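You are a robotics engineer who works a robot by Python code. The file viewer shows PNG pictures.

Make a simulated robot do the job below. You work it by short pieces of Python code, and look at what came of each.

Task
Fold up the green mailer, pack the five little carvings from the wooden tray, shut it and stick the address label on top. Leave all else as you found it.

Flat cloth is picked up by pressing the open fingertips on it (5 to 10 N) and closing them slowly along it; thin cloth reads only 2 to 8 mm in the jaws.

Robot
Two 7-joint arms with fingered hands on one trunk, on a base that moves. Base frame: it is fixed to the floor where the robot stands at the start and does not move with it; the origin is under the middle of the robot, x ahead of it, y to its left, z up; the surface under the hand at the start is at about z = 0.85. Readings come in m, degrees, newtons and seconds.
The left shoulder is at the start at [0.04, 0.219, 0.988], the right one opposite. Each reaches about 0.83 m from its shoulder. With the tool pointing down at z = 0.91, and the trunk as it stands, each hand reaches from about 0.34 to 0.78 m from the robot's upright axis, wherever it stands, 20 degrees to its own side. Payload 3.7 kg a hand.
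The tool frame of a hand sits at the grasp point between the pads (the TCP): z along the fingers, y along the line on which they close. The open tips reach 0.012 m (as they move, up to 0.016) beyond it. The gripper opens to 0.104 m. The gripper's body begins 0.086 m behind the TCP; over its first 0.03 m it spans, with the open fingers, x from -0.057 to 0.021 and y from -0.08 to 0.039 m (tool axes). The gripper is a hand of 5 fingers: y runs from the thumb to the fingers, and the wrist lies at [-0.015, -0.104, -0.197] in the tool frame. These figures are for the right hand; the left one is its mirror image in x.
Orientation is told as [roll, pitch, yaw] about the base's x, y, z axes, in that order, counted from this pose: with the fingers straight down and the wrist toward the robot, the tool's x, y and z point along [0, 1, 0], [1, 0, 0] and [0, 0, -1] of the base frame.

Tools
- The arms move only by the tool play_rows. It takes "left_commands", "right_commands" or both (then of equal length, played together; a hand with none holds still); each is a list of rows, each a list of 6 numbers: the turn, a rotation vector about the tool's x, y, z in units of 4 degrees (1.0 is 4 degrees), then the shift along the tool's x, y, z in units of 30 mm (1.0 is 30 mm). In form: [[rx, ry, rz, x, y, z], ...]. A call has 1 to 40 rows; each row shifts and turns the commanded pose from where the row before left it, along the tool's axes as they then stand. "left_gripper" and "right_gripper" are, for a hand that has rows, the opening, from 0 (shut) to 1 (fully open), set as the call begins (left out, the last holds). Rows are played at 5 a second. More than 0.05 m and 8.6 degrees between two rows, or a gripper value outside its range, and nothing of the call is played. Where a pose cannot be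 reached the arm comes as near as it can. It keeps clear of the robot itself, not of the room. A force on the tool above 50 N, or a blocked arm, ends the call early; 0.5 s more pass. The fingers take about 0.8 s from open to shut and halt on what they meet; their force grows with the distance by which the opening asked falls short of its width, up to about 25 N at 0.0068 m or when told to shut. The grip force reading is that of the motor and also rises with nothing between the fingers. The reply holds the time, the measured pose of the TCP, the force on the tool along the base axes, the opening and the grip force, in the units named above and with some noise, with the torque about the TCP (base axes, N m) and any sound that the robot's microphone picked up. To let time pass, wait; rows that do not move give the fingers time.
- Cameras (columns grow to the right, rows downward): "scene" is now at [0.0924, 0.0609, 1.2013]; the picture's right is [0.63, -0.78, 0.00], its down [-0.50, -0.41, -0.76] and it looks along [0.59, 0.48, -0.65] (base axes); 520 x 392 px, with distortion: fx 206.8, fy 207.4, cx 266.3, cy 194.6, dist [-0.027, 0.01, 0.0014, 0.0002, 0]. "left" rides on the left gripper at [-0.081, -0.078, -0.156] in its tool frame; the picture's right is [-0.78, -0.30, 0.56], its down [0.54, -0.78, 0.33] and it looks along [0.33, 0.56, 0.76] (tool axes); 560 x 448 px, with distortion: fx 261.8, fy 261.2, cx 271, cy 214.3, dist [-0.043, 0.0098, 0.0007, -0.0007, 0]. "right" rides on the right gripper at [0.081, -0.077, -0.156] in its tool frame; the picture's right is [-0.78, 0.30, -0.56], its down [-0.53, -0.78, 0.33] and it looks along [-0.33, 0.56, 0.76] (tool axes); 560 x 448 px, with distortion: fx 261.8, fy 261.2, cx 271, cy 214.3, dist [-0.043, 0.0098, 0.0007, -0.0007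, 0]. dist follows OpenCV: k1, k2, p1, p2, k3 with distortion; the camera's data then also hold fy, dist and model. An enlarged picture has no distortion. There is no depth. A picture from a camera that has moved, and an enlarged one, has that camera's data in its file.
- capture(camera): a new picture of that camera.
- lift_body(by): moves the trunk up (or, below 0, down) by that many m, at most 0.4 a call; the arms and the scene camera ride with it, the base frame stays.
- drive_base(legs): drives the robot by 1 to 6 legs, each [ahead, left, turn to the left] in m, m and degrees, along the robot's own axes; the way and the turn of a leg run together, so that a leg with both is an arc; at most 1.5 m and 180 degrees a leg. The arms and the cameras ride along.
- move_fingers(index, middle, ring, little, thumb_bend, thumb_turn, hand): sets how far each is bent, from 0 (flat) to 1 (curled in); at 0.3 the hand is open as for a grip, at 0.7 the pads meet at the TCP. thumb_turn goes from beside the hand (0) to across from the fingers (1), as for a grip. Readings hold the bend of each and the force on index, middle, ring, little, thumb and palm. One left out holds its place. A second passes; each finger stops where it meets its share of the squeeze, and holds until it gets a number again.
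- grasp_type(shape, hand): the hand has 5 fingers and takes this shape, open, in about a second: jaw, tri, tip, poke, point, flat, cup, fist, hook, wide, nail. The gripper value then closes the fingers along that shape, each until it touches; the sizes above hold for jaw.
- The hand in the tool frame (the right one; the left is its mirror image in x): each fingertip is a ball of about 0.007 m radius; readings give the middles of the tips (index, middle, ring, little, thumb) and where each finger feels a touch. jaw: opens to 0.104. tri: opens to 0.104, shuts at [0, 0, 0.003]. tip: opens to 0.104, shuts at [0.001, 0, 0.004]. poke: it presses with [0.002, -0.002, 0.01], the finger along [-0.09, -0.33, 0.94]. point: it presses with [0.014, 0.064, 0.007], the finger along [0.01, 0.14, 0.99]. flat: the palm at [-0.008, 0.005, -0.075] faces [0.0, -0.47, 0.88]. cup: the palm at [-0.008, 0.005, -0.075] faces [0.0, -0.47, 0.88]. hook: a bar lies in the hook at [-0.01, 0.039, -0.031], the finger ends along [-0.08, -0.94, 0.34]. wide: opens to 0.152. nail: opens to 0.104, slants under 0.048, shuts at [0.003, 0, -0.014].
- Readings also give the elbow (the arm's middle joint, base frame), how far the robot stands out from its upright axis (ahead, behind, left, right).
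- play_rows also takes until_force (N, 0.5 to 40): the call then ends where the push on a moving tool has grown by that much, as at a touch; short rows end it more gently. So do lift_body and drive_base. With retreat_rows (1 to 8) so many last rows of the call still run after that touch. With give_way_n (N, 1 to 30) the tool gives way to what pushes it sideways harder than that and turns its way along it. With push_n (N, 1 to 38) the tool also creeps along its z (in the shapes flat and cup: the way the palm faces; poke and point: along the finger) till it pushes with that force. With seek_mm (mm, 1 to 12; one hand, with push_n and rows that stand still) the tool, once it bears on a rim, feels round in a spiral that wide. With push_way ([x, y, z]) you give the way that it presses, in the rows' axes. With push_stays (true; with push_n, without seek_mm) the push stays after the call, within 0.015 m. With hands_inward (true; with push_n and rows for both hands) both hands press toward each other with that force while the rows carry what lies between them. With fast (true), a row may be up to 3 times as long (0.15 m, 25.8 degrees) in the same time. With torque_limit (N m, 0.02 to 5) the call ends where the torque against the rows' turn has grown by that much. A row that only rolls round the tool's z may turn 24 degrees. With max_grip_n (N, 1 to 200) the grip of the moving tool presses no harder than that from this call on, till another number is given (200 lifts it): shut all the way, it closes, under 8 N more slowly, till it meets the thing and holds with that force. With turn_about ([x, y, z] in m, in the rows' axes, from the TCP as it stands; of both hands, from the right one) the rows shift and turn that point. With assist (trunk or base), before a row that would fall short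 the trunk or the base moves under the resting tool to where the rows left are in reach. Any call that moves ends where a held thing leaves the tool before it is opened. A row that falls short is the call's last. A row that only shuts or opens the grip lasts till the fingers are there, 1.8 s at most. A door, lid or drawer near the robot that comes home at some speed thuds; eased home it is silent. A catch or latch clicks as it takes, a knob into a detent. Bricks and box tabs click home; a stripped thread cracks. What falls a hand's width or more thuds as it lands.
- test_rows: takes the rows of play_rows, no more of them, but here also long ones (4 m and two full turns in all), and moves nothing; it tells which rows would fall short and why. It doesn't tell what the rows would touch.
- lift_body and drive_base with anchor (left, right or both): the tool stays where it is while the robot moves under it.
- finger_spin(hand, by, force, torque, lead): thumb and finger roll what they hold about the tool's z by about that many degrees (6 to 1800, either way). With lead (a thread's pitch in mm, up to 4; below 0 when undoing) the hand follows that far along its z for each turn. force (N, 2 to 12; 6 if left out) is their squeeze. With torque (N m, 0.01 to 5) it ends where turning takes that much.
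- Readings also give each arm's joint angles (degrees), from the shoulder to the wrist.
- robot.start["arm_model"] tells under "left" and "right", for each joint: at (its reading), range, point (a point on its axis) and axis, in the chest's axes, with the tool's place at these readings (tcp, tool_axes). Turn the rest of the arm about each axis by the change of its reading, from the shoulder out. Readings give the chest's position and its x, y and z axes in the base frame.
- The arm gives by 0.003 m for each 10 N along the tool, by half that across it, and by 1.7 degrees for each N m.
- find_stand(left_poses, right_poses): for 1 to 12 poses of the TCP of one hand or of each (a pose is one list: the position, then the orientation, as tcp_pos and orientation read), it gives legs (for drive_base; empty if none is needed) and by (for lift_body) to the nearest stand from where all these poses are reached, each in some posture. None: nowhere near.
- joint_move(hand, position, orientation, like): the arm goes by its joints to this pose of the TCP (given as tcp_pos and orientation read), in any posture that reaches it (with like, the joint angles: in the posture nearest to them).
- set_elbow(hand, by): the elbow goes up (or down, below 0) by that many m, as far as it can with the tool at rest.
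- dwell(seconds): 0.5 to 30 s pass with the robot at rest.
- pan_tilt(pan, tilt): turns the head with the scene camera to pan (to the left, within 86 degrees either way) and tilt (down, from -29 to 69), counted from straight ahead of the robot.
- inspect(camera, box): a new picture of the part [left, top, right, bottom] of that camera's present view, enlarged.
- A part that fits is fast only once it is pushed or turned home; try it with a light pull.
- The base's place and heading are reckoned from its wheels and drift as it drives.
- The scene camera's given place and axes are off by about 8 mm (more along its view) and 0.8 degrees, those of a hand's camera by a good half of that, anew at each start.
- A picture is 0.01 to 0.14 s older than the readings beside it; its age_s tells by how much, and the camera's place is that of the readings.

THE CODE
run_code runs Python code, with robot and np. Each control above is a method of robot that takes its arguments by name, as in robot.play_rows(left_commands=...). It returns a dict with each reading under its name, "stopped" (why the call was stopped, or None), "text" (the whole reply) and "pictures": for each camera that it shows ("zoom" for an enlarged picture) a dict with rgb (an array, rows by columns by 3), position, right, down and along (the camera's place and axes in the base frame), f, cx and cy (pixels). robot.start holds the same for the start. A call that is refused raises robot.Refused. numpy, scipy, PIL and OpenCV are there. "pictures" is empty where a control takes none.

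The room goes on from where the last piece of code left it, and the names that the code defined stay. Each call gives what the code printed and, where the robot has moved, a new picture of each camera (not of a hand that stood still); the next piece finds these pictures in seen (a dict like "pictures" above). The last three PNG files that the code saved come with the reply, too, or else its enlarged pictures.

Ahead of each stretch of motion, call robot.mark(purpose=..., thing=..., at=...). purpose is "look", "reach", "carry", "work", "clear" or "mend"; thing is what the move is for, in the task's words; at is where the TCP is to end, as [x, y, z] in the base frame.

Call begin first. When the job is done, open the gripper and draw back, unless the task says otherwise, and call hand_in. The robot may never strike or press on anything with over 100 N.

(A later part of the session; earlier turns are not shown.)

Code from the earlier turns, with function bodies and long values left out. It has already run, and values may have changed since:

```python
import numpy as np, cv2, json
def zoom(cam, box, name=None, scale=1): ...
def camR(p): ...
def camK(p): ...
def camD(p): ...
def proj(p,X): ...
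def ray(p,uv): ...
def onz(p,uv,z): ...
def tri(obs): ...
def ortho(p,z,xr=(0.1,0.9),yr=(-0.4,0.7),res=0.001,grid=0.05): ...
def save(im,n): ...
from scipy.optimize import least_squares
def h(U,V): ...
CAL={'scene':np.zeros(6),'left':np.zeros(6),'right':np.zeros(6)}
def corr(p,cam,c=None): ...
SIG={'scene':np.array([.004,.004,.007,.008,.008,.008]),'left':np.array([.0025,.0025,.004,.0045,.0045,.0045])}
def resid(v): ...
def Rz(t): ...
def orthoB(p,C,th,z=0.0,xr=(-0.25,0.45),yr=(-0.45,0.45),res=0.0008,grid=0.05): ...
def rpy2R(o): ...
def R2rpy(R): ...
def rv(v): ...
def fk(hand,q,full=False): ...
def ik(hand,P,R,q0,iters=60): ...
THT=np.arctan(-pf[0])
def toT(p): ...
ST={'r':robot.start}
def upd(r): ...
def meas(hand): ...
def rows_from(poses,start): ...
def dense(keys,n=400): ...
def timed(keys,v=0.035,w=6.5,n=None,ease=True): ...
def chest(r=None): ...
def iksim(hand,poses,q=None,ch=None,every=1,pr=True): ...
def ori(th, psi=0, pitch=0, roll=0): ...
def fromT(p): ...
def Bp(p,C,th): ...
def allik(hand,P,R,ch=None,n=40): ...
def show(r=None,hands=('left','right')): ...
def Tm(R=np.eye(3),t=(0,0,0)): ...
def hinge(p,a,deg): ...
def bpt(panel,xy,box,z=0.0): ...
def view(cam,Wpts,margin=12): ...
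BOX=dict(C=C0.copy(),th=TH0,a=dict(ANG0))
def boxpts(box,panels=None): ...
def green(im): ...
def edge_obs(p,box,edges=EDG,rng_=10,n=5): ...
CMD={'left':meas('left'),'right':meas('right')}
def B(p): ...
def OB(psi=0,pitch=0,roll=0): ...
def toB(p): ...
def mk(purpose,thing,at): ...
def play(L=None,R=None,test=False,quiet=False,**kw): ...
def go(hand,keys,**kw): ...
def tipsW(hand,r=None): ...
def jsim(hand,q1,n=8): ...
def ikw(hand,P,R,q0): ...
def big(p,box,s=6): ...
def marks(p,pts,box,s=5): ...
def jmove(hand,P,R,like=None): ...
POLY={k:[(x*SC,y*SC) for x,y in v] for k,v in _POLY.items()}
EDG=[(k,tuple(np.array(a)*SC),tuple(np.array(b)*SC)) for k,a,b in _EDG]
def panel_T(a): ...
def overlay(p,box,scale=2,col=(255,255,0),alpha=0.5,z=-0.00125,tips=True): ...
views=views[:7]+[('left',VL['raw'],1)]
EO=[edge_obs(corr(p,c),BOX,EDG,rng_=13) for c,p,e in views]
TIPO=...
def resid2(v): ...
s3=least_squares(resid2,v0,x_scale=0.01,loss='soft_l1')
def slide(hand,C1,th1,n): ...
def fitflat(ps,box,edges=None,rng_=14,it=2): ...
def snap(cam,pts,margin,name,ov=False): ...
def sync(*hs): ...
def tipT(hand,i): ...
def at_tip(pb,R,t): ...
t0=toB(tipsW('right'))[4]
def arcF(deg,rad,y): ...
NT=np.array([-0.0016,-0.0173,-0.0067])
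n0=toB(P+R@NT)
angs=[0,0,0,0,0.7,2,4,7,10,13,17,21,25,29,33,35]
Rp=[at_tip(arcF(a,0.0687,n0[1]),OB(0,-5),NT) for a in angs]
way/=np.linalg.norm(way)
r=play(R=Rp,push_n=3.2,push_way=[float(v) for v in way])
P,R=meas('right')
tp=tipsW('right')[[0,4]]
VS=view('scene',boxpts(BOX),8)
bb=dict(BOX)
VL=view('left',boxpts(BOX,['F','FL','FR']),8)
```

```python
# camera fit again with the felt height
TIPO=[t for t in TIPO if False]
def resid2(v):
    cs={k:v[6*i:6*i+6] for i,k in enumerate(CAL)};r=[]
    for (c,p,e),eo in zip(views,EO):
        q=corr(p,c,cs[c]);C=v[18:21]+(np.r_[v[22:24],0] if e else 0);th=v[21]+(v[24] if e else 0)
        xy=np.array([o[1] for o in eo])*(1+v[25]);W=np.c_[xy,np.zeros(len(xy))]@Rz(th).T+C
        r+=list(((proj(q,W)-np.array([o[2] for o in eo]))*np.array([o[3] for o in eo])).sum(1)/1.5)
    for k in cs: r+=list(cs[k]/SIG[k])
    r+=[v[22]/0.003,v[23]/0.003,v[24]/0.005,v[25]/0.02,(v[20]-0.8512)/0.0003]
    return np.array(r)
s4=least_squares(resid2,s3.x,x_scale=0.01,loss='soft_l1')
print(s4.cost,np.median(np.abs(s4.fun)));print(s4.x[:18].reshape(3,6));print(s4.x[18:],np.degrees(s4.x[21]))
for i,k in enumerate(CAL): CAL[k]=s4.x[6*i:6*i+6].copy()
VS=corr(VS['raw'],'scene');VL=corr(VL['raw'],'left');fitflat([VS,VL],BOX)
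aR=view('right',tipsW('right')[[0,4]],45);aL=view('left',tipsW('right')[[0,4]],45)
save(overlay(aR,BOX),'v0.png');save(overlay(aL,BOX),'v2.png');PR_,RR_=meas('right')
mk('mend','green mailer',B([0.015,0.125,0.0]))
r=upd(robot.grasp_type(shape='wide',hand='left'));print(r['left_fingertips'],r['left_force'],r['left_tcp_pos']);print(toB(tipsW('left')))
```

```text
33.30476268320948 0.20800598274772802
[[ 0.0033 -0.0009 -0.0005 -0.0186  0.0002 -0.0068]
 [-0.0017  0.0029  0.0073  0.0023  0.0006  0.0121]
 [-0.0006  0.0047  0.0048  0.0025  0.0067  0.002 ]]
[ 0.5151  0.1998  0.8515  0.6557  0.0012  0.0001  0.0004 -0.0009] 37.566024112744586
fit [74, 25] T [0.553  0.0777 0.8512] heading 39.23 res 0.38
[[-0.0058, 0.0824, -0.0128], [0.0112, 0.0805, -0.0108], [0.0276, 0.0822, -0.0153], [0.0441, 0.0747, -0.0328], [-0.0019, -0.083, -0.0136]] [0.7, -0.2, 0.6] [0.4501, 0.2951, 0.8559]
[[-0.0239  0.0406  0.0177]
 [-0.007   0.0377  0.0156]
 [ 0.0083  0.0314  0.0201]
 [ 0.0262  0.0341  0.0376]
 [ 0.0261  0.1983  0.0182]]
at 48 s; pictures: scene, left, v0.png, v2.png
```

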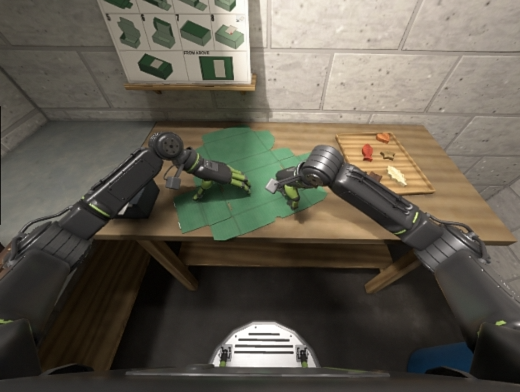

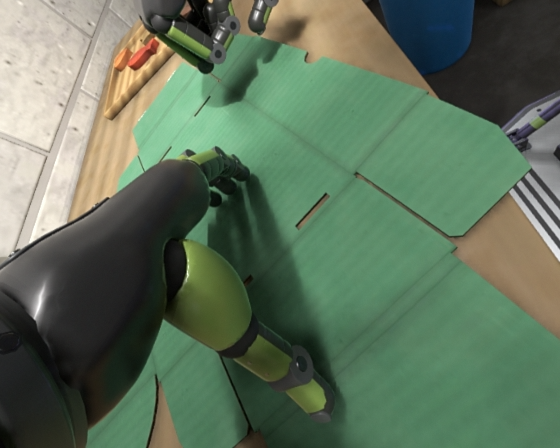

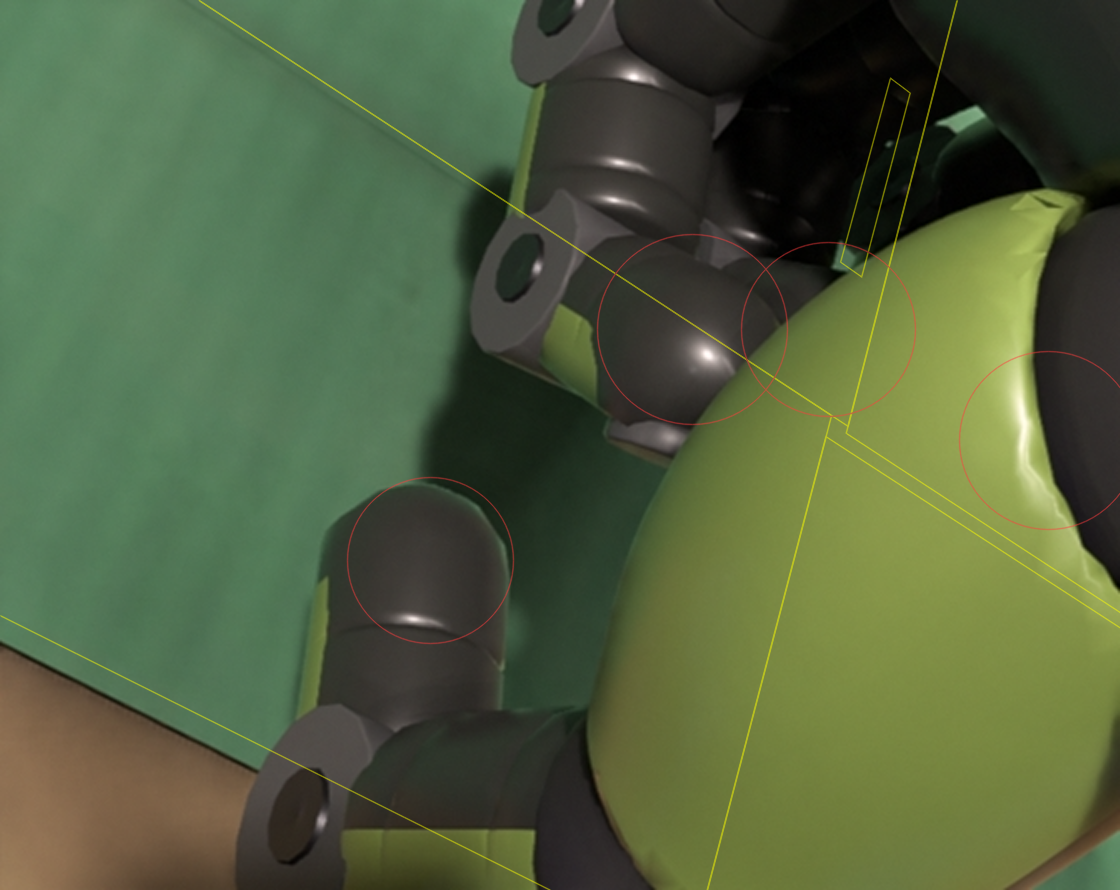

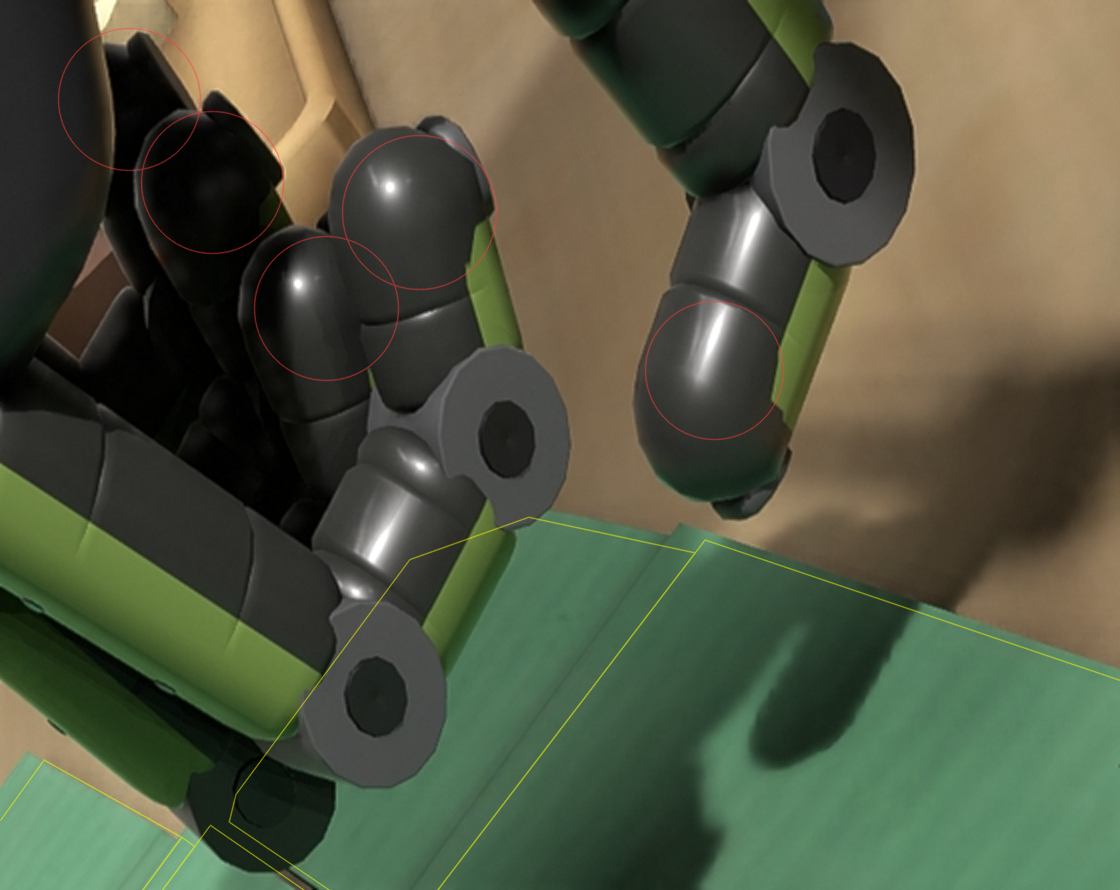

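```python
sync()
Lp=go('left',[(B([0.015,0.122,0.003]),OB(-82,1))],v=0.01,w=6)
play(L=Lp,quiet=True)
Lp=go('left',[(B([0.015,0.122,-0.012]),OB(-82,1))],v=0.003,ease=False)
r=play(L=Lp,until_force=4);print(r.get('left_touch'),r['left_fingertips'])
C1=fromT([0.478,0.062,BOX['C'][2]])
Lp=[CMD['left']]*2+slide('left',C1,THT,12)
mk('work','green mailer',Lp[-1][0])
r=play(L=Lp,push_n=7,push_stays=True);print(r.get('left_touch'))
OLD=dict(BOX);BOX['C']=C1;BOX['th']=THT
VS=view('scene',boxpts(BOX),8);save(overlay(VS,BOX,z=0),'v1.png')
```

```text
left off target 0.0068 m 0.3 deg
t 50.8 stopped: stopped in row 6 (left hand): the force on the tool changed by as much as was asked; the commanded pose now lies on the row's line, as far along as the tool got
  left tcp [0.4534, 0.3032, 0.8455] ori [0.0, -0.7, -42.9] F [0.3, -0.6, 0.4] w 0.1516 fing [0.1, 0.3, 0.0, 0.0, 0.9, 0.0] q [45.5, 38.7, -47.5, 94.6, 68.0, -65.5, -17.8]
  >> left joints allow a turn about the tool's z of: [150.0, -180.0]
  >> stopped in row 6 (left hand): the force on the tool changed by as much as was asked; the commanded pose now lies on the row's line, as far along as the tool got
[None, [0.0082, 0.0875, -0.0063], None, None, [0.0003, -0.0834, -0.0083]] [[-0.0057, 0.0818, -0.0133], [0.0113, 0.0833, -0.0129], [0.0282, 0.084, -0.0171], [0.0448, 0.0751, -0.0349], [-0.0011, -0.0841, -0.0143]]
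  left off target 0.0017 m 0.7 deg
t 54.1 stopped: None
  left tcp [0.4374, 0.291, 0.8462] ori [0.4, -1.0, -68.6] F [0.7, 2.1, 7.2] w 0.1514 fing [0.0, 4.7, 0.1, 0.1, 2.3, 0.1] q [48.7, 36.1, -48.4, 87.2, 83.7, -73.8, -47.6]
  >> left joints allow a turn about the tool's z of: [130.0, -130.0]
[None, [0.0095, 0.0858, -0.0062], None, None, [0.0008, -0.0837, -0.0084]]
at 54 s; pictures: scene, left, v1.png
```

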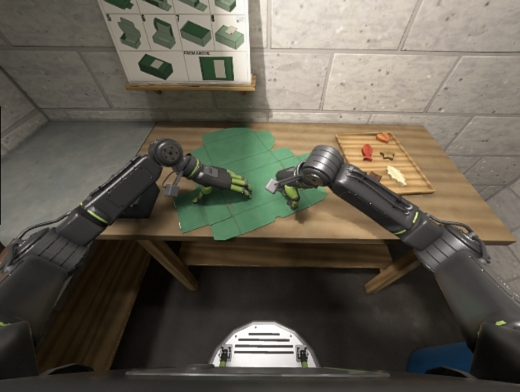

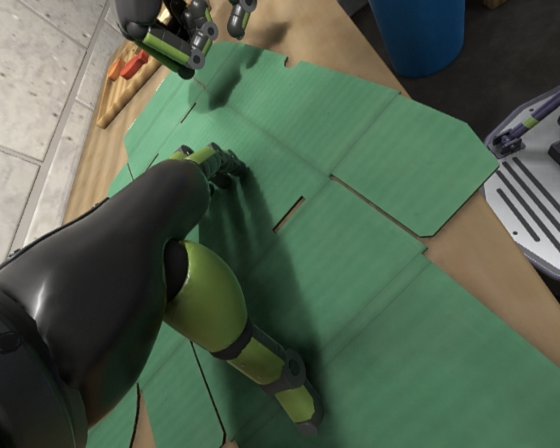

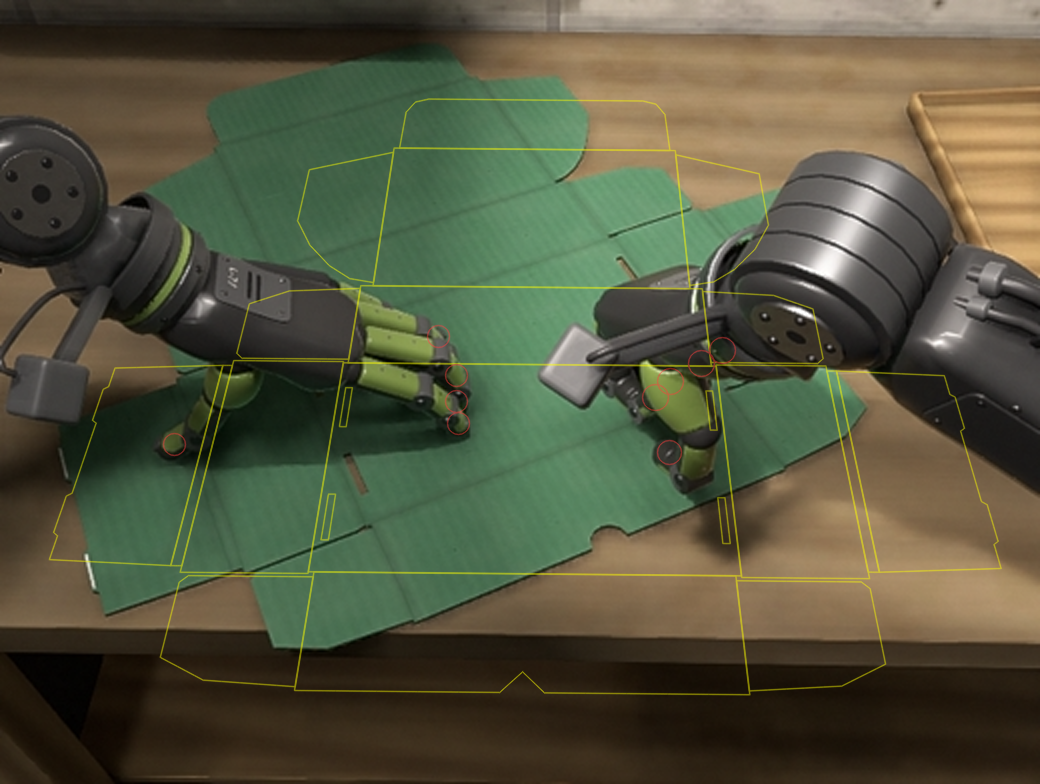

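```python
BOX.update(OLD);VS=view('scene',boxpts(BOX),8);fitflat([VS],BOX)
from matplotlib.path import Path as MPath
gx,gy=np.meshgrid(np.arange(-0.16,0.37,0.012),np.arange(-0.27,0.275,0.012));G=np.c_[gx.ravel(),gy.ravel()]
ins=np.zeros(len(G),bool)
for k,v in POLY.items(): ins|=MPath(np.array(v)).contains_points(G)
G=G[ins];print('area',len(G)*0.012**2,'centroid',G.mean(0))
from scipy.optimize import minimize_scalar
def R2(t): return np.array([[np.cos(t),-np.sin(t)],[np.sin(t),np.cos(t)]])
def pushsim(c,th,pb,path,pr=True):
    c=np.array(c);
    for i in range(1,len(path)):
        d=path[i]-path[i-1];Wp=G@R2(th).T+c;Wp=Wp[Wp[:,0]>0.367];p=c+R2(th)@pb;rel=Wp-p;perp=np.c_[-rel[:,1],rel[:,0]]
        w=minimize_scalar(lambda w:np.linalg.norm(d+w*perp,axis=1).sum(),bounds=(-0.2,0.2),method='bounded',options=dict(xatol=1e-6)).x
        vv=d+w*perp;F=(vv/np.linalg.norm(vv,axis=1,keepdims=True)).mean(0)
        th+=w;c=path[i]-R2(th)@pb
        if pr and i%10==0: print(np.round(c,3),'%.1f'%np.degrees(th),'force dir in box %.0f'%(np.degrees(np.arctan2(F[1],F[0])-th)%360))
    return c,th
c0=toT(BOX['C'])[:2];t0=BOX['th']-THT;pb=np.array([0.078,-0.193]);S=c0+R2(t0)@pb;print(S)
for E in ([0.556,-0.131],[0.556,-0.11],[0.54,-0.131]):
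    print(E);pushsim(c0,t0,pb,np.linspace(S,E,41))
```

```text
fit [75] T [0.5526 0.0787 0.8512] heading 39.02 res 0.23
Traceback (most recent call last):
  File "code36", line 3, in <module>
    from matplotlib.path import Path as MPath
ModuleNotFoundError: No module named 'matplotlib'
at 54 s; pictures: 139_zoom.png
```

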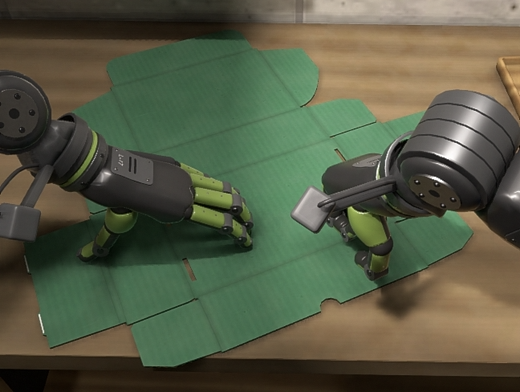

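```python
gx,gy=np.meshgrid(np.arange(-0.16,0.37,0.012),np.arange(-0.27,0.275,0.012));G=np.c_[gx.ravel(),gy.ravel()]
ins=np.zeros(len(G),bool)
for k,v in POLY.items():
    cn=np.array(v,np.float32).reshape(-1,1,2);ins|=np.array([cv2.pointPolygonTest(cn,(float(a),float(b)),False)>=0 for a,b in G])
G=G[ins];print('area',len(G)*0.012**2,'centroid',G.mean(0))
from scipy.optimize import minimize_scalar
def R2(t): return np.array([[np.cos(t),-np.sin(t)],[np.sin(t),np.cos(t)]])
def pushsim(c,th,pb,path,pr=True):
    c=np.array(c);
    for i in range(1,len(path)):
        d=path[i]-path[i-1];Wp=G@R2(th).T+c;Wp=Wp[Wp[:,0]>0.367];p=c+R2(th)@pb;rel=Wp-p;perp=np.c_[-rel[:,1],rel[:,0]]
        w=minimize_scalar(lambda w:np.linalg.norm(d+w*perp,axis=1).sum(),bounds=(-0.2,0.2),method='bounded',options=dict(xatol=1e-6)).x
        vv=d+w*perp;F=(vv/np.linalg.norm(vv,axis=1,keepdims=True)).mean(0)
        th+=w;c=path[i]-R2(th)@pb
        if pr and i%10==0: print(np.round(c,3),'%.1f'%np.degrees(th),'force dir in box %.0f'%(np.degrees(np.arctan2(F[1],F[0])-th)%360))
    return c,th
c0=toT(BOX['C'])[:2];t0=BOX['th']-THT;pb=np.array([0.078,-0.193]);S=c0+R2(t0)@pb;print(S)
for E in ([0.556,-0.131],[0.556,-0.11],[0.54,-0.131]):
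    print(E);pushsim(c0,t0,pb,np.linspace(S,E,41))
```

```text
area 0.18576 centroid [0.074 0.   ]
[ 0.7073 -0.0606]
[0.556, -0.131]
[0.532 0.078] 19.2 force dir in box 188
[0.514 0.076] 12.5 force dir in box 203
[0.497 0.071] 5.8 force dir in box 218
[0.481 0.063] -0.7 force dir in box 232
[0.556, -0.11]
[0.532 0.083] 19.4 force dir in box 173
[0.512 0.085] 13.0 force dir in box 187
[0.494 0.085] 6.6 force dir in box 203
[0.477 0.083] 0.2 force dir in box 219
[0.54, -0.131]
[0.53 0.08] 18.6 force dir in box 185
[0.509 0.078] 11.3 force dir in box 202
[0.49  0.074] 4.0 force dir in box 218
[0.473 0.066] -3.1 force dir in box 233
at 54 s; pictures: none, as the robot has not moved
```

```python
sync()
LT=np.array([0.0,-0.0845,-0.0150]);NI=np.array([0.002,0.0178,-0.005])
RL=OB(-88,5);RR=OB(-12,-2)
P0=CMD['left']
Lp=go('left',[(P0[0]+[0.004,0.002,0.012],P0[1]),at_tip([0.075,0.198,0.024],RL,LT),at_tip([0.086,0.201,0.012],RL,LT)],n=12)
Rp=go('right',[at_tip([0.0,-0.15,0.045],OB(-6,-3),NI),at_tip([0.075,-0.198,0.022],RR,NI),at_tip([0.084,-0.201,0.006],RR,NI)],n=12)
play(L=Lp,R=Rp,test=True)
iksim('right',Rp[-1:]);
```

```text
TEST 12 rows: every row is in reach
left fingertips at the last pose, as now bent (base frame): [[0.563, 0.28, 0.871], [0.576, 0.291, 0.87], [0.59, 0.301, 0.874], [0.597, 0.32, 0.892], [0.461, 0.41, 0.859]]
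right fingertips at the last pose, as now bent (base frame): [[0.686, 0.088, 0.903], [0.699, 0.079, 0.9], [0.704, 0.063, 0.908], [0.709, 0.052, 0.914], [0.676, 0.079, 0.869]]
0 [ 67.  11. -53.  42.  45. -58.  10.] err 0.000 elbow [ 0.37 -0.13  1.05]
at 54 s; pictures: scene
```

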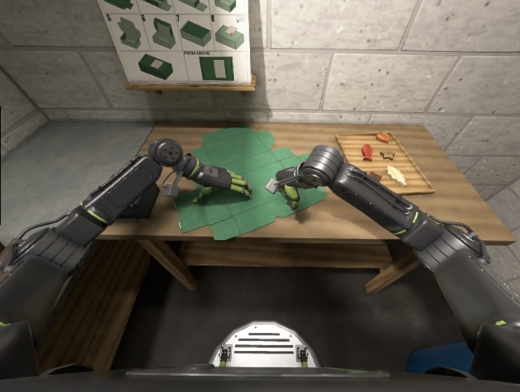

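```python
mk('mend','green mailer',Rp[-1][0])
r=play(L=Lp,R=Rp,right_gripper=0.3)
print(r['right_fingertips'],toB(tipsW('right'))[[0,4]],toB(tipsW('left'))[[1,4]])
a0=snap('right',tipsW('right')[[0,4]],45,'v0.png',True);a2=snap('left',tipsW('left')[[4]],60,'v2.png',True)
```

```text
left off target 0.0074 m 0.6 deg
  right off target 0.0014 m 0.2 deg
t 57.6 stopped: None
  left tcp [0.5149, 0.344, 0.8494] ori [-0.3, -4.6, -49.2] F [1.5, 0.5, -0.6] w 0.1511 fing [0.1, 0.1, 0.1, 0.1, 0.0, 0.1] q [52.5, 32.2, -44.4, 70.8, 80.3, -66.9, -43.1]
  right tcp [0.6978, 0.089, 0.8517] ori [-0.1, 2.0, 27.2] F [0.1, 0.1, 0.1] w 0.0311 fing [0.1, 0.0, 0.0, 0.0, 0.0, 0.1] q [66.3, 10.4, -50.6, 42.4, 43.3, -58.8, 9.7]
  >> left joints allow a turn about the tool's z of: [50.0, -180.0]
  >> right joints allow a turn about the tool's z of: [50.0, -20.0]
[[0.0016, 0.0232, -0.0139], [-0.0094, -0.0034, -0.046], [-0.0255, -0.0067, -0.055], [-0.0369, -0.0085, -0.0615], [0.0017, -0.0244, -0.0158]] [[ 0.0903 -0.2023  0.0136]
 [ 0.0438 -0.1925  0.0171]] [[0.0987 0.0327 0.0173]
 [0.0832 0.1977 0.0061]]
at 58 s; pictures: scene, right, left, v0.png, v2.png
```

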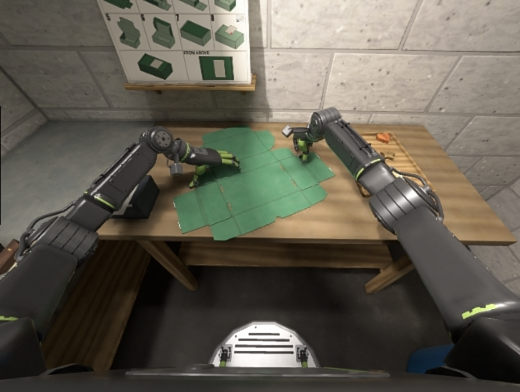

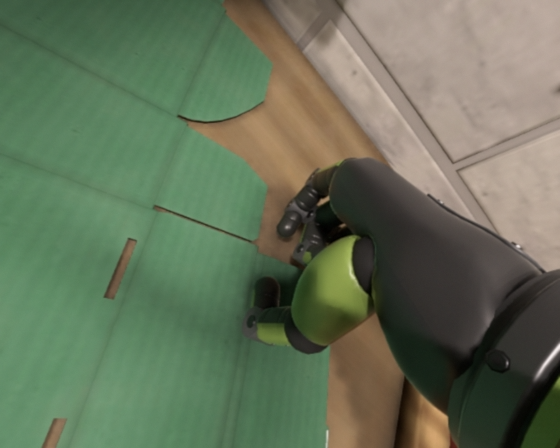

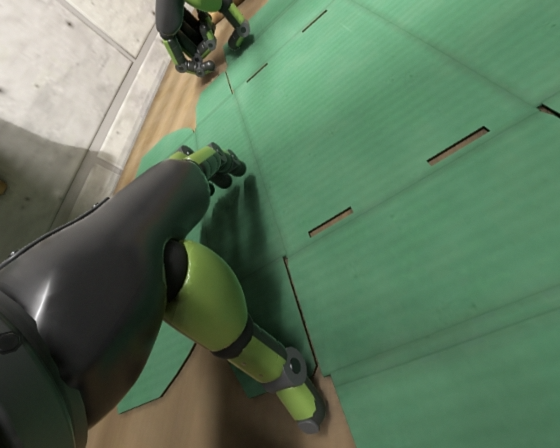

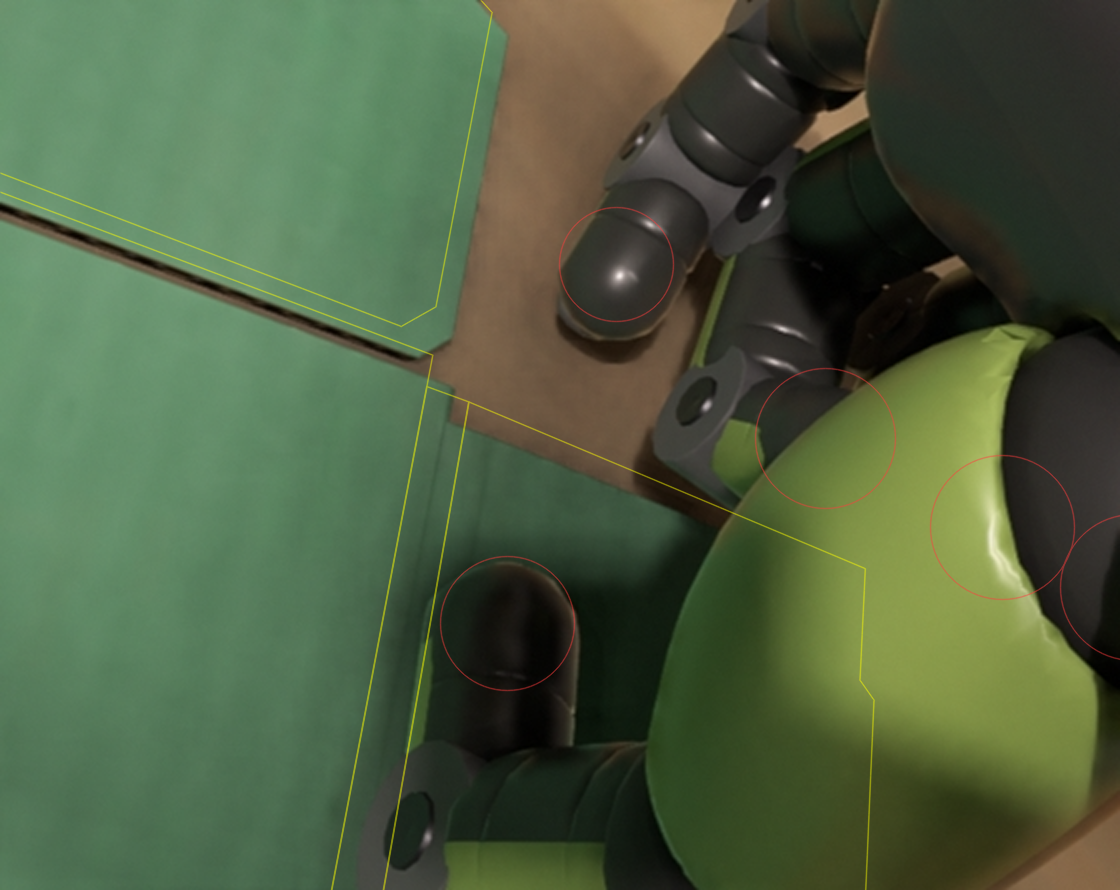

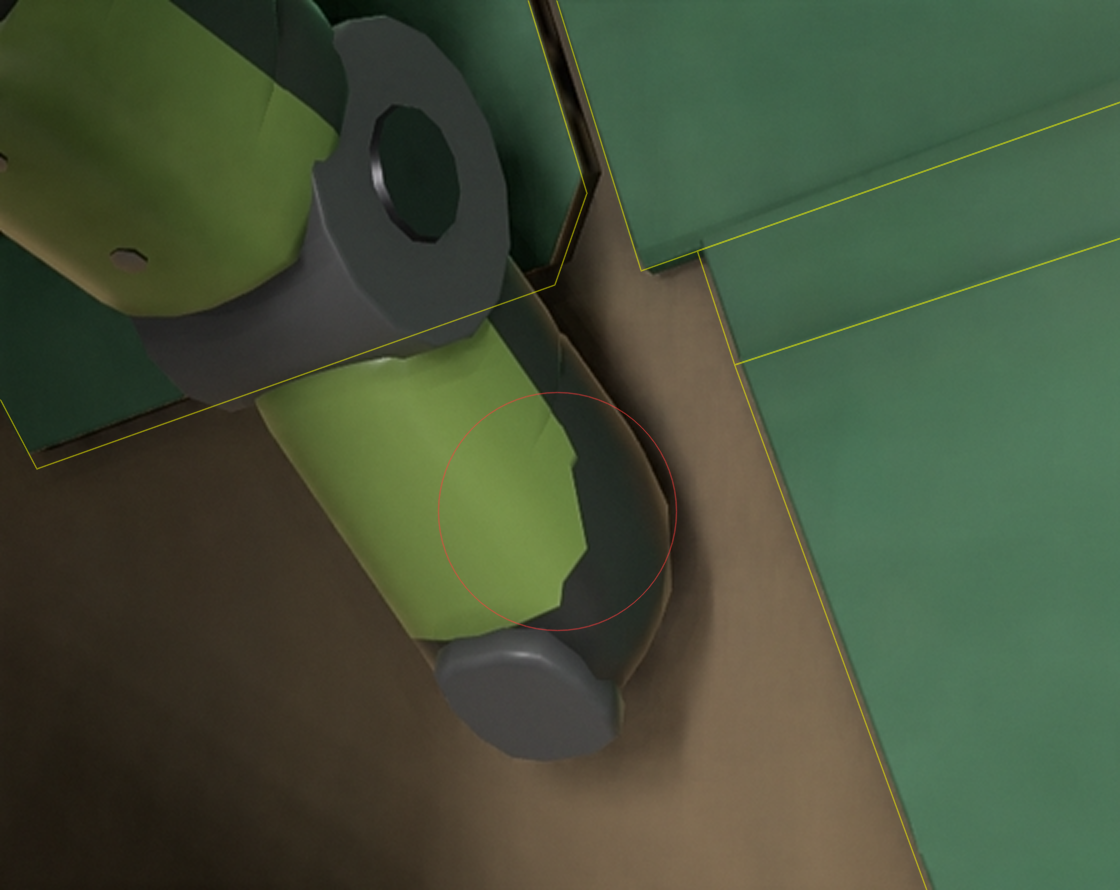

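```python
def sync(*hs):
    # the commanded pose, recovered from test_rows' fingertips for a row of zeros
    for hd in hs or ('left','right'):
        P,R=meas(hd)
        t=robot.test_rows(**{hd+'_commands':[[0,0,0,0,0,0]]})
        W=np.array(t[hd+' fingertips at the last pose, as now bent (base frame)']);tp=np.array(ST['r'][hd+'_fingertips'])
        d=(W-(tp@R.T+P)).mean(0);CMD[hd]=(P+d,R)
        if np.linalg.norm(d)>0.0015: print('  sync',hd,'cmd-meas',d)
sync()
C1=fromT([0.478,0.045,BOX['C'][2]])
pl=np.array([0.078,0.192,0.0045]);prr=np.array([0.071,-0.196,-0.0025])
Lp=[at_tip([0.083,0.197,0.005],RL,LT),at_tip([0.083,0.197,0.0045],RL,LT),at_tip([0.083,0.197,0.0045],RL,LT),at_tip([0.080,0.194,0.0045],RL,LT)]
Rp=[at_tip([0.083,-0.200,0.001],RR,NI),at_tip([0.083,-0.200,-0.002],RR,NI),at_tip([0.082,-0.200,-0.0025],RR,NI),at_tip([0.076,-0.198,-0.0025],RR,NI)]
n=16
for t in (1-np.cos(np.linspace(0,np.pi,n+1)))/2:
    C=BOX['C']*(1-t)+C1*t;th=BOX['th']*(1-t)+THT*t
    R_=ori(th,-88+8*t,5);Lp.append((Bp(pl,C,th)-R_@LT,R_))
    R_=ori(th,-12+15*t,-2);Rp.append((Bp(prr,C,th)-R_@NI,R_))
play(L=Lp,R=Rp,test=True)
mk('work','green mailer',Rp[-1][0])
r=play(L=Lp,R=Rp,push_n=1.5);print(r.get('left_touch'),r.get('right_touch'))
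OLD=dict(BOX);BOX['C']=C1;BOX['th']=THT
VS=view('scene',boxpts(BOX),8);save(overlay(VS,BOX,z=0),'v1.png')
```

```text
sync left cmd-meas [0.0001 0.0014 0.0015]
  sync right cmd-meas [-0.0007 -0.0011  0.0011]
TEST 21 rows: every row is in reach
left fingertips at the last pose, as now bent (base frame): [[0.548, 0.201, 0.869], [0.564, 0.207, 0.868], [0.58, 0.213, 0.872], [0.591, 0.228, 0.89], [0.489, 0.355, 0.855]]
right fingertips at the last pose, as now bent (base frame): [[0.574, -0.021, 0.857], [0.553, -0.039, 0.891], [0.554, -0.055, 0.899], [0.557, -0.067, 0.905], [0.529, -0.034, 0.86]]
  left off target 0.0021 m 0.2 deg
  right off target 0.0002 m 0.3 deg
t 62.2 stopped: None
  left tcp [0.522, 0.276, 0.8489] ori [-0.1, -4.8, -66.9] F [0.1, 1.5, 2.1] w 0.1512 fing [0.1, 0.1, 0.0, 0.0, 1.9, 0.0] q [56.7, 22.6, -46.9, 62.1, 84.3, -73.8, -58.1]
  right tcp [0.5523, -0.0301, 0.8443] ori [-0.1, 1.8, 15.9] F [1.1, 0.5, 2.4] w 0.0318 fing [1.6, 0.0, 0.0, 0.0, 1.4, 0.0] q [41.6, 40.0, -45.4, 102.4, 33.6, -77.1, 40.8]
  >> left joints allow a turn about the tool's z of: [40.0, -190.0]
  >> right joints allow a turn about the tool's z of: [60.0, -140.0]
[None, None, None, None, [-0.0013, -0.0801, -0.0101]] [[0.0009, 0.0182, -0.0093], None, None, None, [0.0007, -0.021, -0.0066]]
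at 62 s; pictures: scene, right, left, v1.png
```

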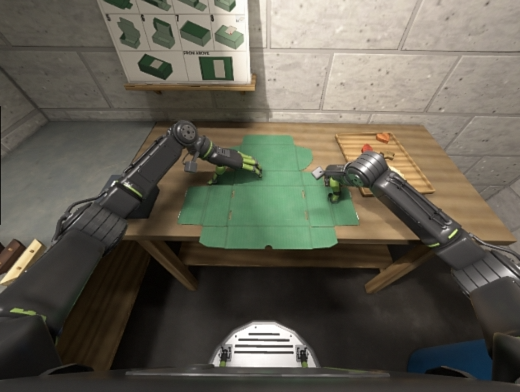

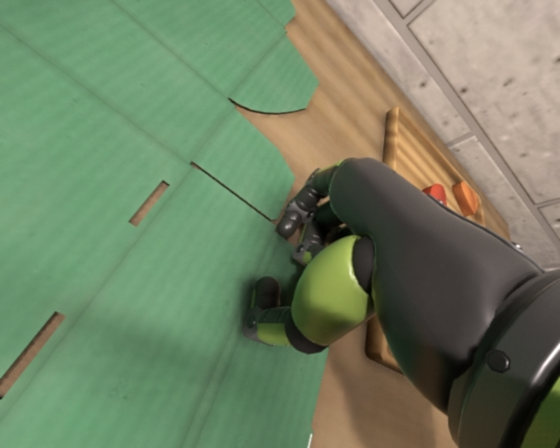

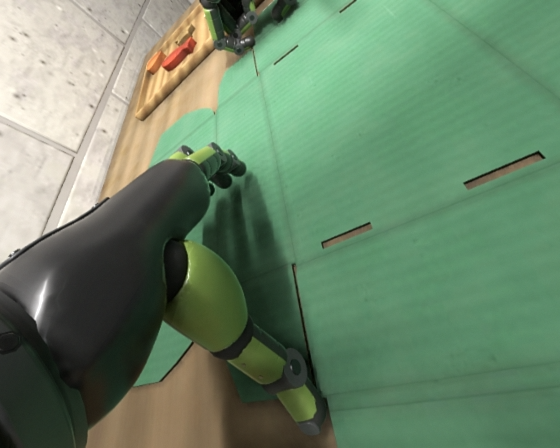

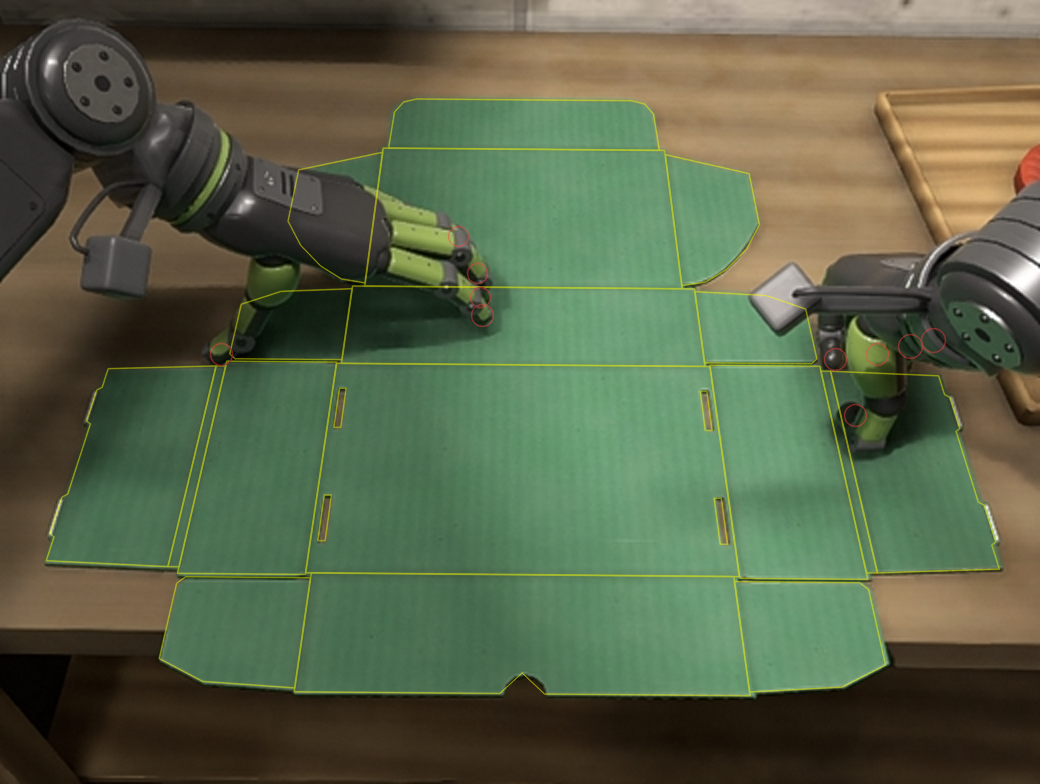

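```python
fitflat([VS],BOX)
mk('work','green mailer',meas('right')[0]+fromT([-0.08,0,0]))
r=upd(robot.drive_base(legs=[[-0.08,0,0]]));show();print(r['robot x, y, heading'],toT(np.r_[r['robot x, y, heading'][:2],0]))
BOX['C']=BOX['C']+fromT([-0.08,0,0])
VS=view('scene',boxpts(BOX),8);fitflat([VS],BOX);save(overlay(VS,BOX,z=0),'v1.png')
```

```text
fit [80] T [0.4772 0.0444 0.8512] heading 13.30 res 0.20
t 63.9 stopped: None
  left tcp [0.4446, 0.2554, 0.8515] ori [0.1, -4.7, -67.0] F [-0.5, -0.5, 4.3] w 0.1512 fing [0.1, 0.0, 0.0, 0.0, 3.9, 0.0] q [56.9, 22.5, -47.0, 62.2, 84.1, -73.8, -58.0]
  right tcp [0.4749, -0.0465, 0.8469] ori [0.0, 1.7, 16.0] F [0.2, 0.1, 3.9] w 0.0319 fing [4.5, 0.0, 0.0, 0.0, 0.0, 0.0] q [41.7, 40.0, -45.3, 102.2, 33.9, -77.0, 40.6]
[-0.0951, 0.0322, 13.6] [-0.0854  0.0529  0.    ]
fit [79] T [0.4043 0.0432 0.8512] heading 11.80 res 0.32
at 64 s; pictures: scene, right, left, v1.png
```

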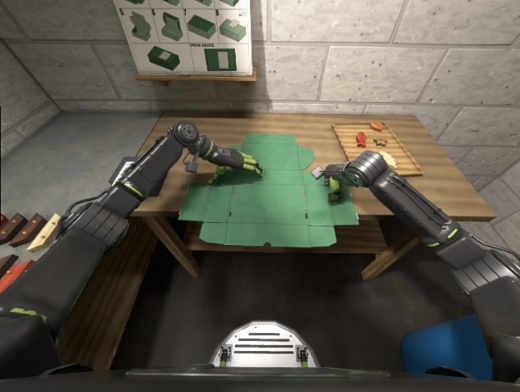

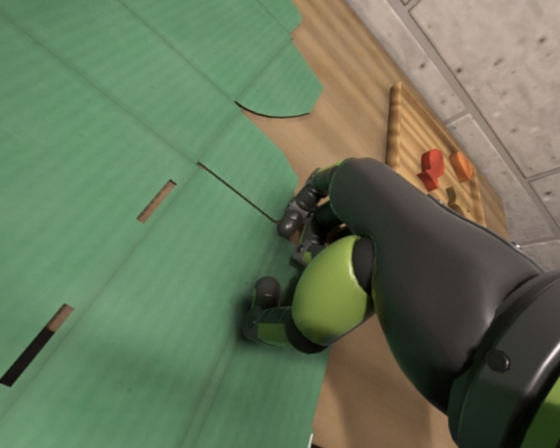

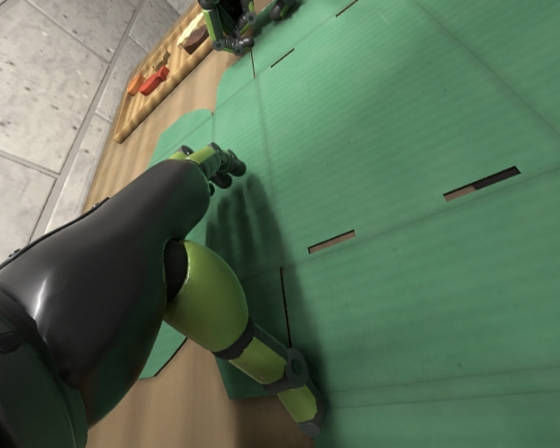

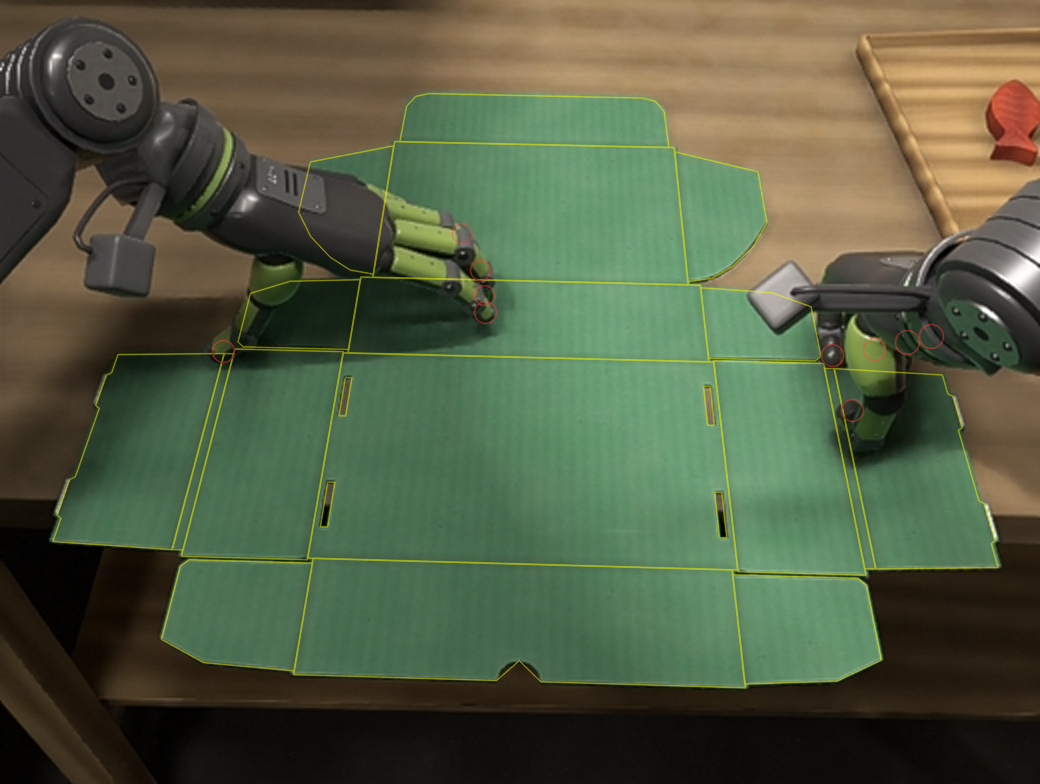

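```python
X,res=tri([(aR,h(298,816)),(aL,h(843,155))]);print('IP disc',(X-PR_)@RR_,res)
X,res=tri([(aR,h(420,575)),(aL,h(712,425))]);print('ball',(X-PR_)@RR_,res)
sync()
TB=np.array([0.001,-0.0225,-0.0135])
P0=CMD['left'];Q0=CMD['right']
RF=OB(45,20)
Lp=go('left',[(P0[0]+[-0.003,0,0.012],P0[1]),(B([0.02,0.125,0.012]),OB(-85,1)),(B([0.02,0.125,-0.001]),OB(-85,1))],n=10)
Rp=go('right',[(Q0[0]+[-0.003,0,0.02],Q0[1]),at_tip([-0.06,-0.15,0.055],OB(25,10),TB),at_tip([-0.155,-0.10,0.035],RF,TB)],n=10)
play(L=Lp,R=Rp,test=True);iksim('right',Rp[-1:]+[at_tip([-0.16,-0.09,-0.02],RF,TB)])
mk('reach','front wall of the mailer',at_tip([-0.133,-0.09,-0.016],RF,TB)[0])
r=play(L=Lp,R=Rp)
r=play(L=[CMD['left']]*5,push_n=8,push_stays=True);print(r.get('left_touch'))
r=upd(robot.move_fingers(hand='right',index=0.1,middle=0.1,ring=0.1,little=0.1));print(r['right_fingertips'],r['right_bend'])
VS=view('scene',boxpts(BOX),8);fitflat([VS],BOX);save(overlay(VS,BOX,z=0),'v1.png')
```

```text
IP disc [ 0.0057 -0.0463 -0.0174] [0.0016 0.0016]
ball [-0.0016 -0.0228 -0.0105] [0.0012 0.0012]
  sync left cmd-meas [-0.0005  0.0022 -0.0013]
  sync right cmd-meas [ 0.0012  0.0011 -0.001 ]
TEST 10 rows: every row is in reach
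left fingertips at the last pose, as now bent (base frame): [[0.396, 0.18, 0.865], [0.413, 0.184, 0.864], [0.429, 0.188, 0.869], [0.443, 0.201, 0.887], [0.353, 0.34, 0.864]]
right fingertips at the last pose, as now bent (base frame): [[0.275, 0.039, 0.903], [0.264, 0.003, 0.924], [0.275, -0.01, 0.931], [0.283, -0.02, 0.936], [0.251, 0.002, 0.887]]
0 [ 19.  56. -48. 141.  25. -49.  32.] err 0.000 elbow [ 0.13 -0.41  0.99]
1 [ 13.  52. -51. 134.  15. -43.  31.] err 0.000 elbow [ 0.1  -0.4   0.96]
  left off target 0.0004 m 0.3 deg
  right off target 0.0019 m 0.3 deg
t 67.1 stopped: None
  left tcp [0.3777, 0.2601, 0.8502] ori [0.3, -1.1, -73.2] F [0.2, -1.0, -0.1] w 0.1509 fing [0.0, 0.1, 0.0, 0.0, 0.0, 0.1] q [51.4, 30.6, -47.5, 80.4, 83.7, -77.8, -53.1]
  right tcp [0.2674, 0.0231, 0.8819] ori [-0.2, -20.1, 56.7] F [-0.2, -0.9, 0.3] w 0.0315 fing [0.0, 0.0, 0.0, 0.0, 0.0, 0.1] q [17.4, 56.1, -46.4, 141.8, 24.8, -49.4, 30.9]
  >> left joints allow a turn about the tool's z of: [120.0, -130.0]
  >> right joints allow a turn about the tool's z of: [10.0, -290.0]
  left off target 0.0062 m 0.7 deg
t 68.3 stopped: None
  left tcp [0.3797, 0.2579, 0.8446] ori [0.7, -1.0, -73.0] F [0.2, 1.1, 6.8] w 0.1515 fing [0.0, 3.0, 0.0, 0.1, 4.4, 0.0] q [50.9, 30.3, -47.6, 79.6, 83.2, -77.1, -53.9]
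  >> left joints allow a turn about the tool's z of: [120.0, -150.0]
[None, [0.0085, 0.0879, -0.0071], None, None, [0.0001, -0.0843, -0.0101]]
[[0.007, 0.0448, -0.0057], [-0.0096, 0.0083, -0.0218], [-0.0262, 0.0022, -0.0297], [-0.0383, -0.0012, -0.0401], [0.0017, -0.0244, -0.0158]] [0.44, 0.78, 0.8, 0.82, 0.45, 1.0]
fit [77] T [0.405  0.0435 0.8512] heading 11.61 res 0.18
at 70 s; pictures: scene, right, left, v1.png
```

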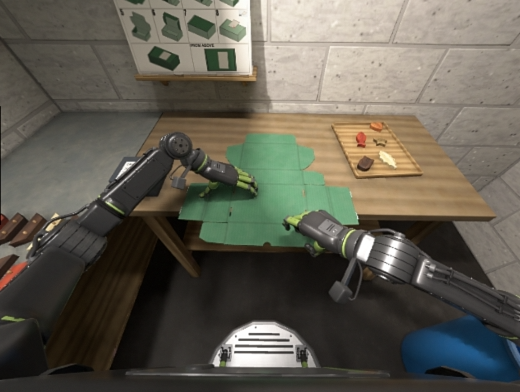

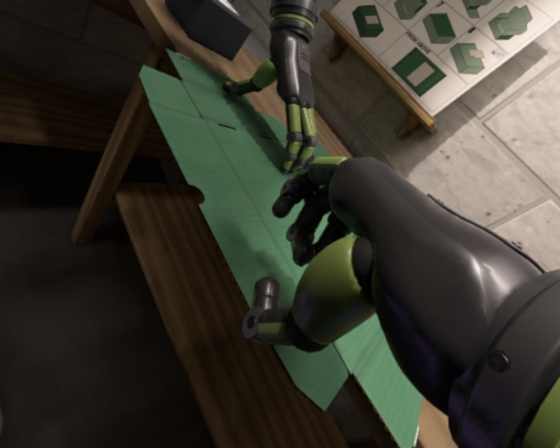

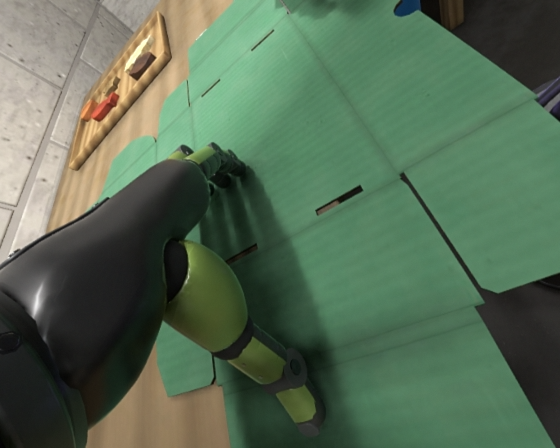

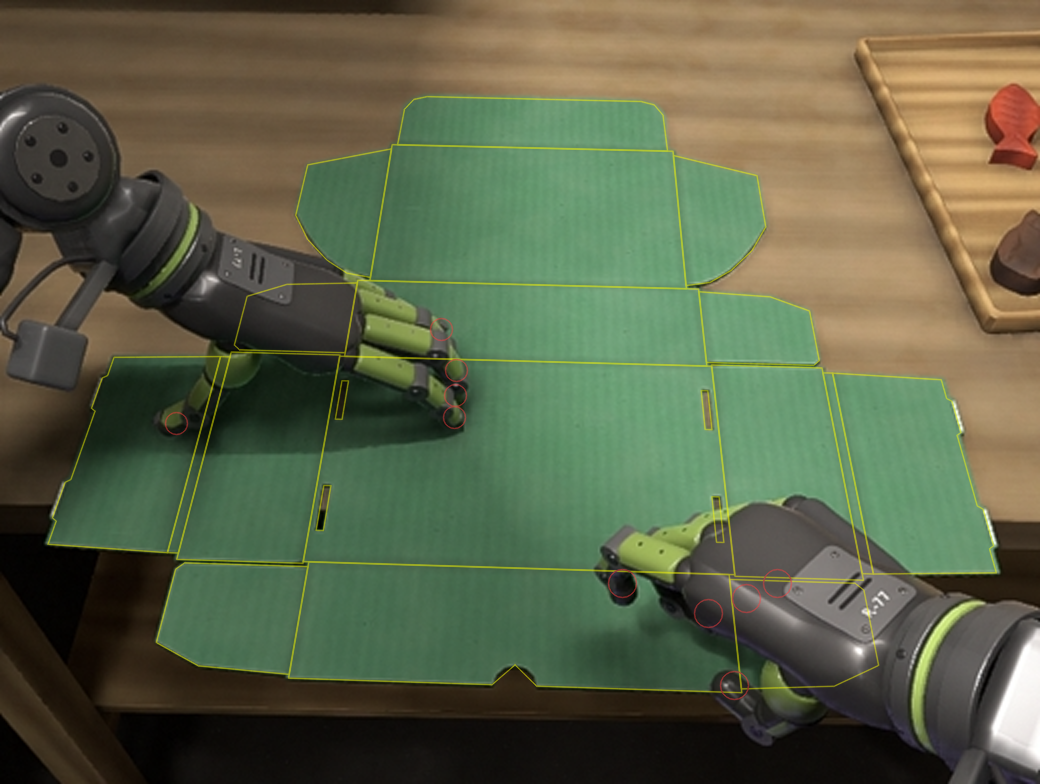

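```python
r=upd(robot.dwell(seconds=0.5));print(r['time'],r['right_fingertips'],r['right_bend']);print(toB(tipsW('right')))
```

```text
70.1 [[0.0081, 0.0569, -0.0056], [-0.0105, 0.0236, -0.0122], [-0.0272, 0.0152, -0.0196], [-0.0392, 0.0113, -0.0312], [0.0022, -0.023, -0.0143]] [0.35, 0.68, 0.73, 0.75, 0.47, 1.0]
[[-0.1069 -0.0429  0.0559]
 [-0.1175 -0.0798  0.0508]
 [-0.1131 -0.099   0.0549]
 [-0.1101 -0.1128  0.0645]
 [-0.158  -0.1023  0.0368]]
at 70 s; pictures: scene, right
```

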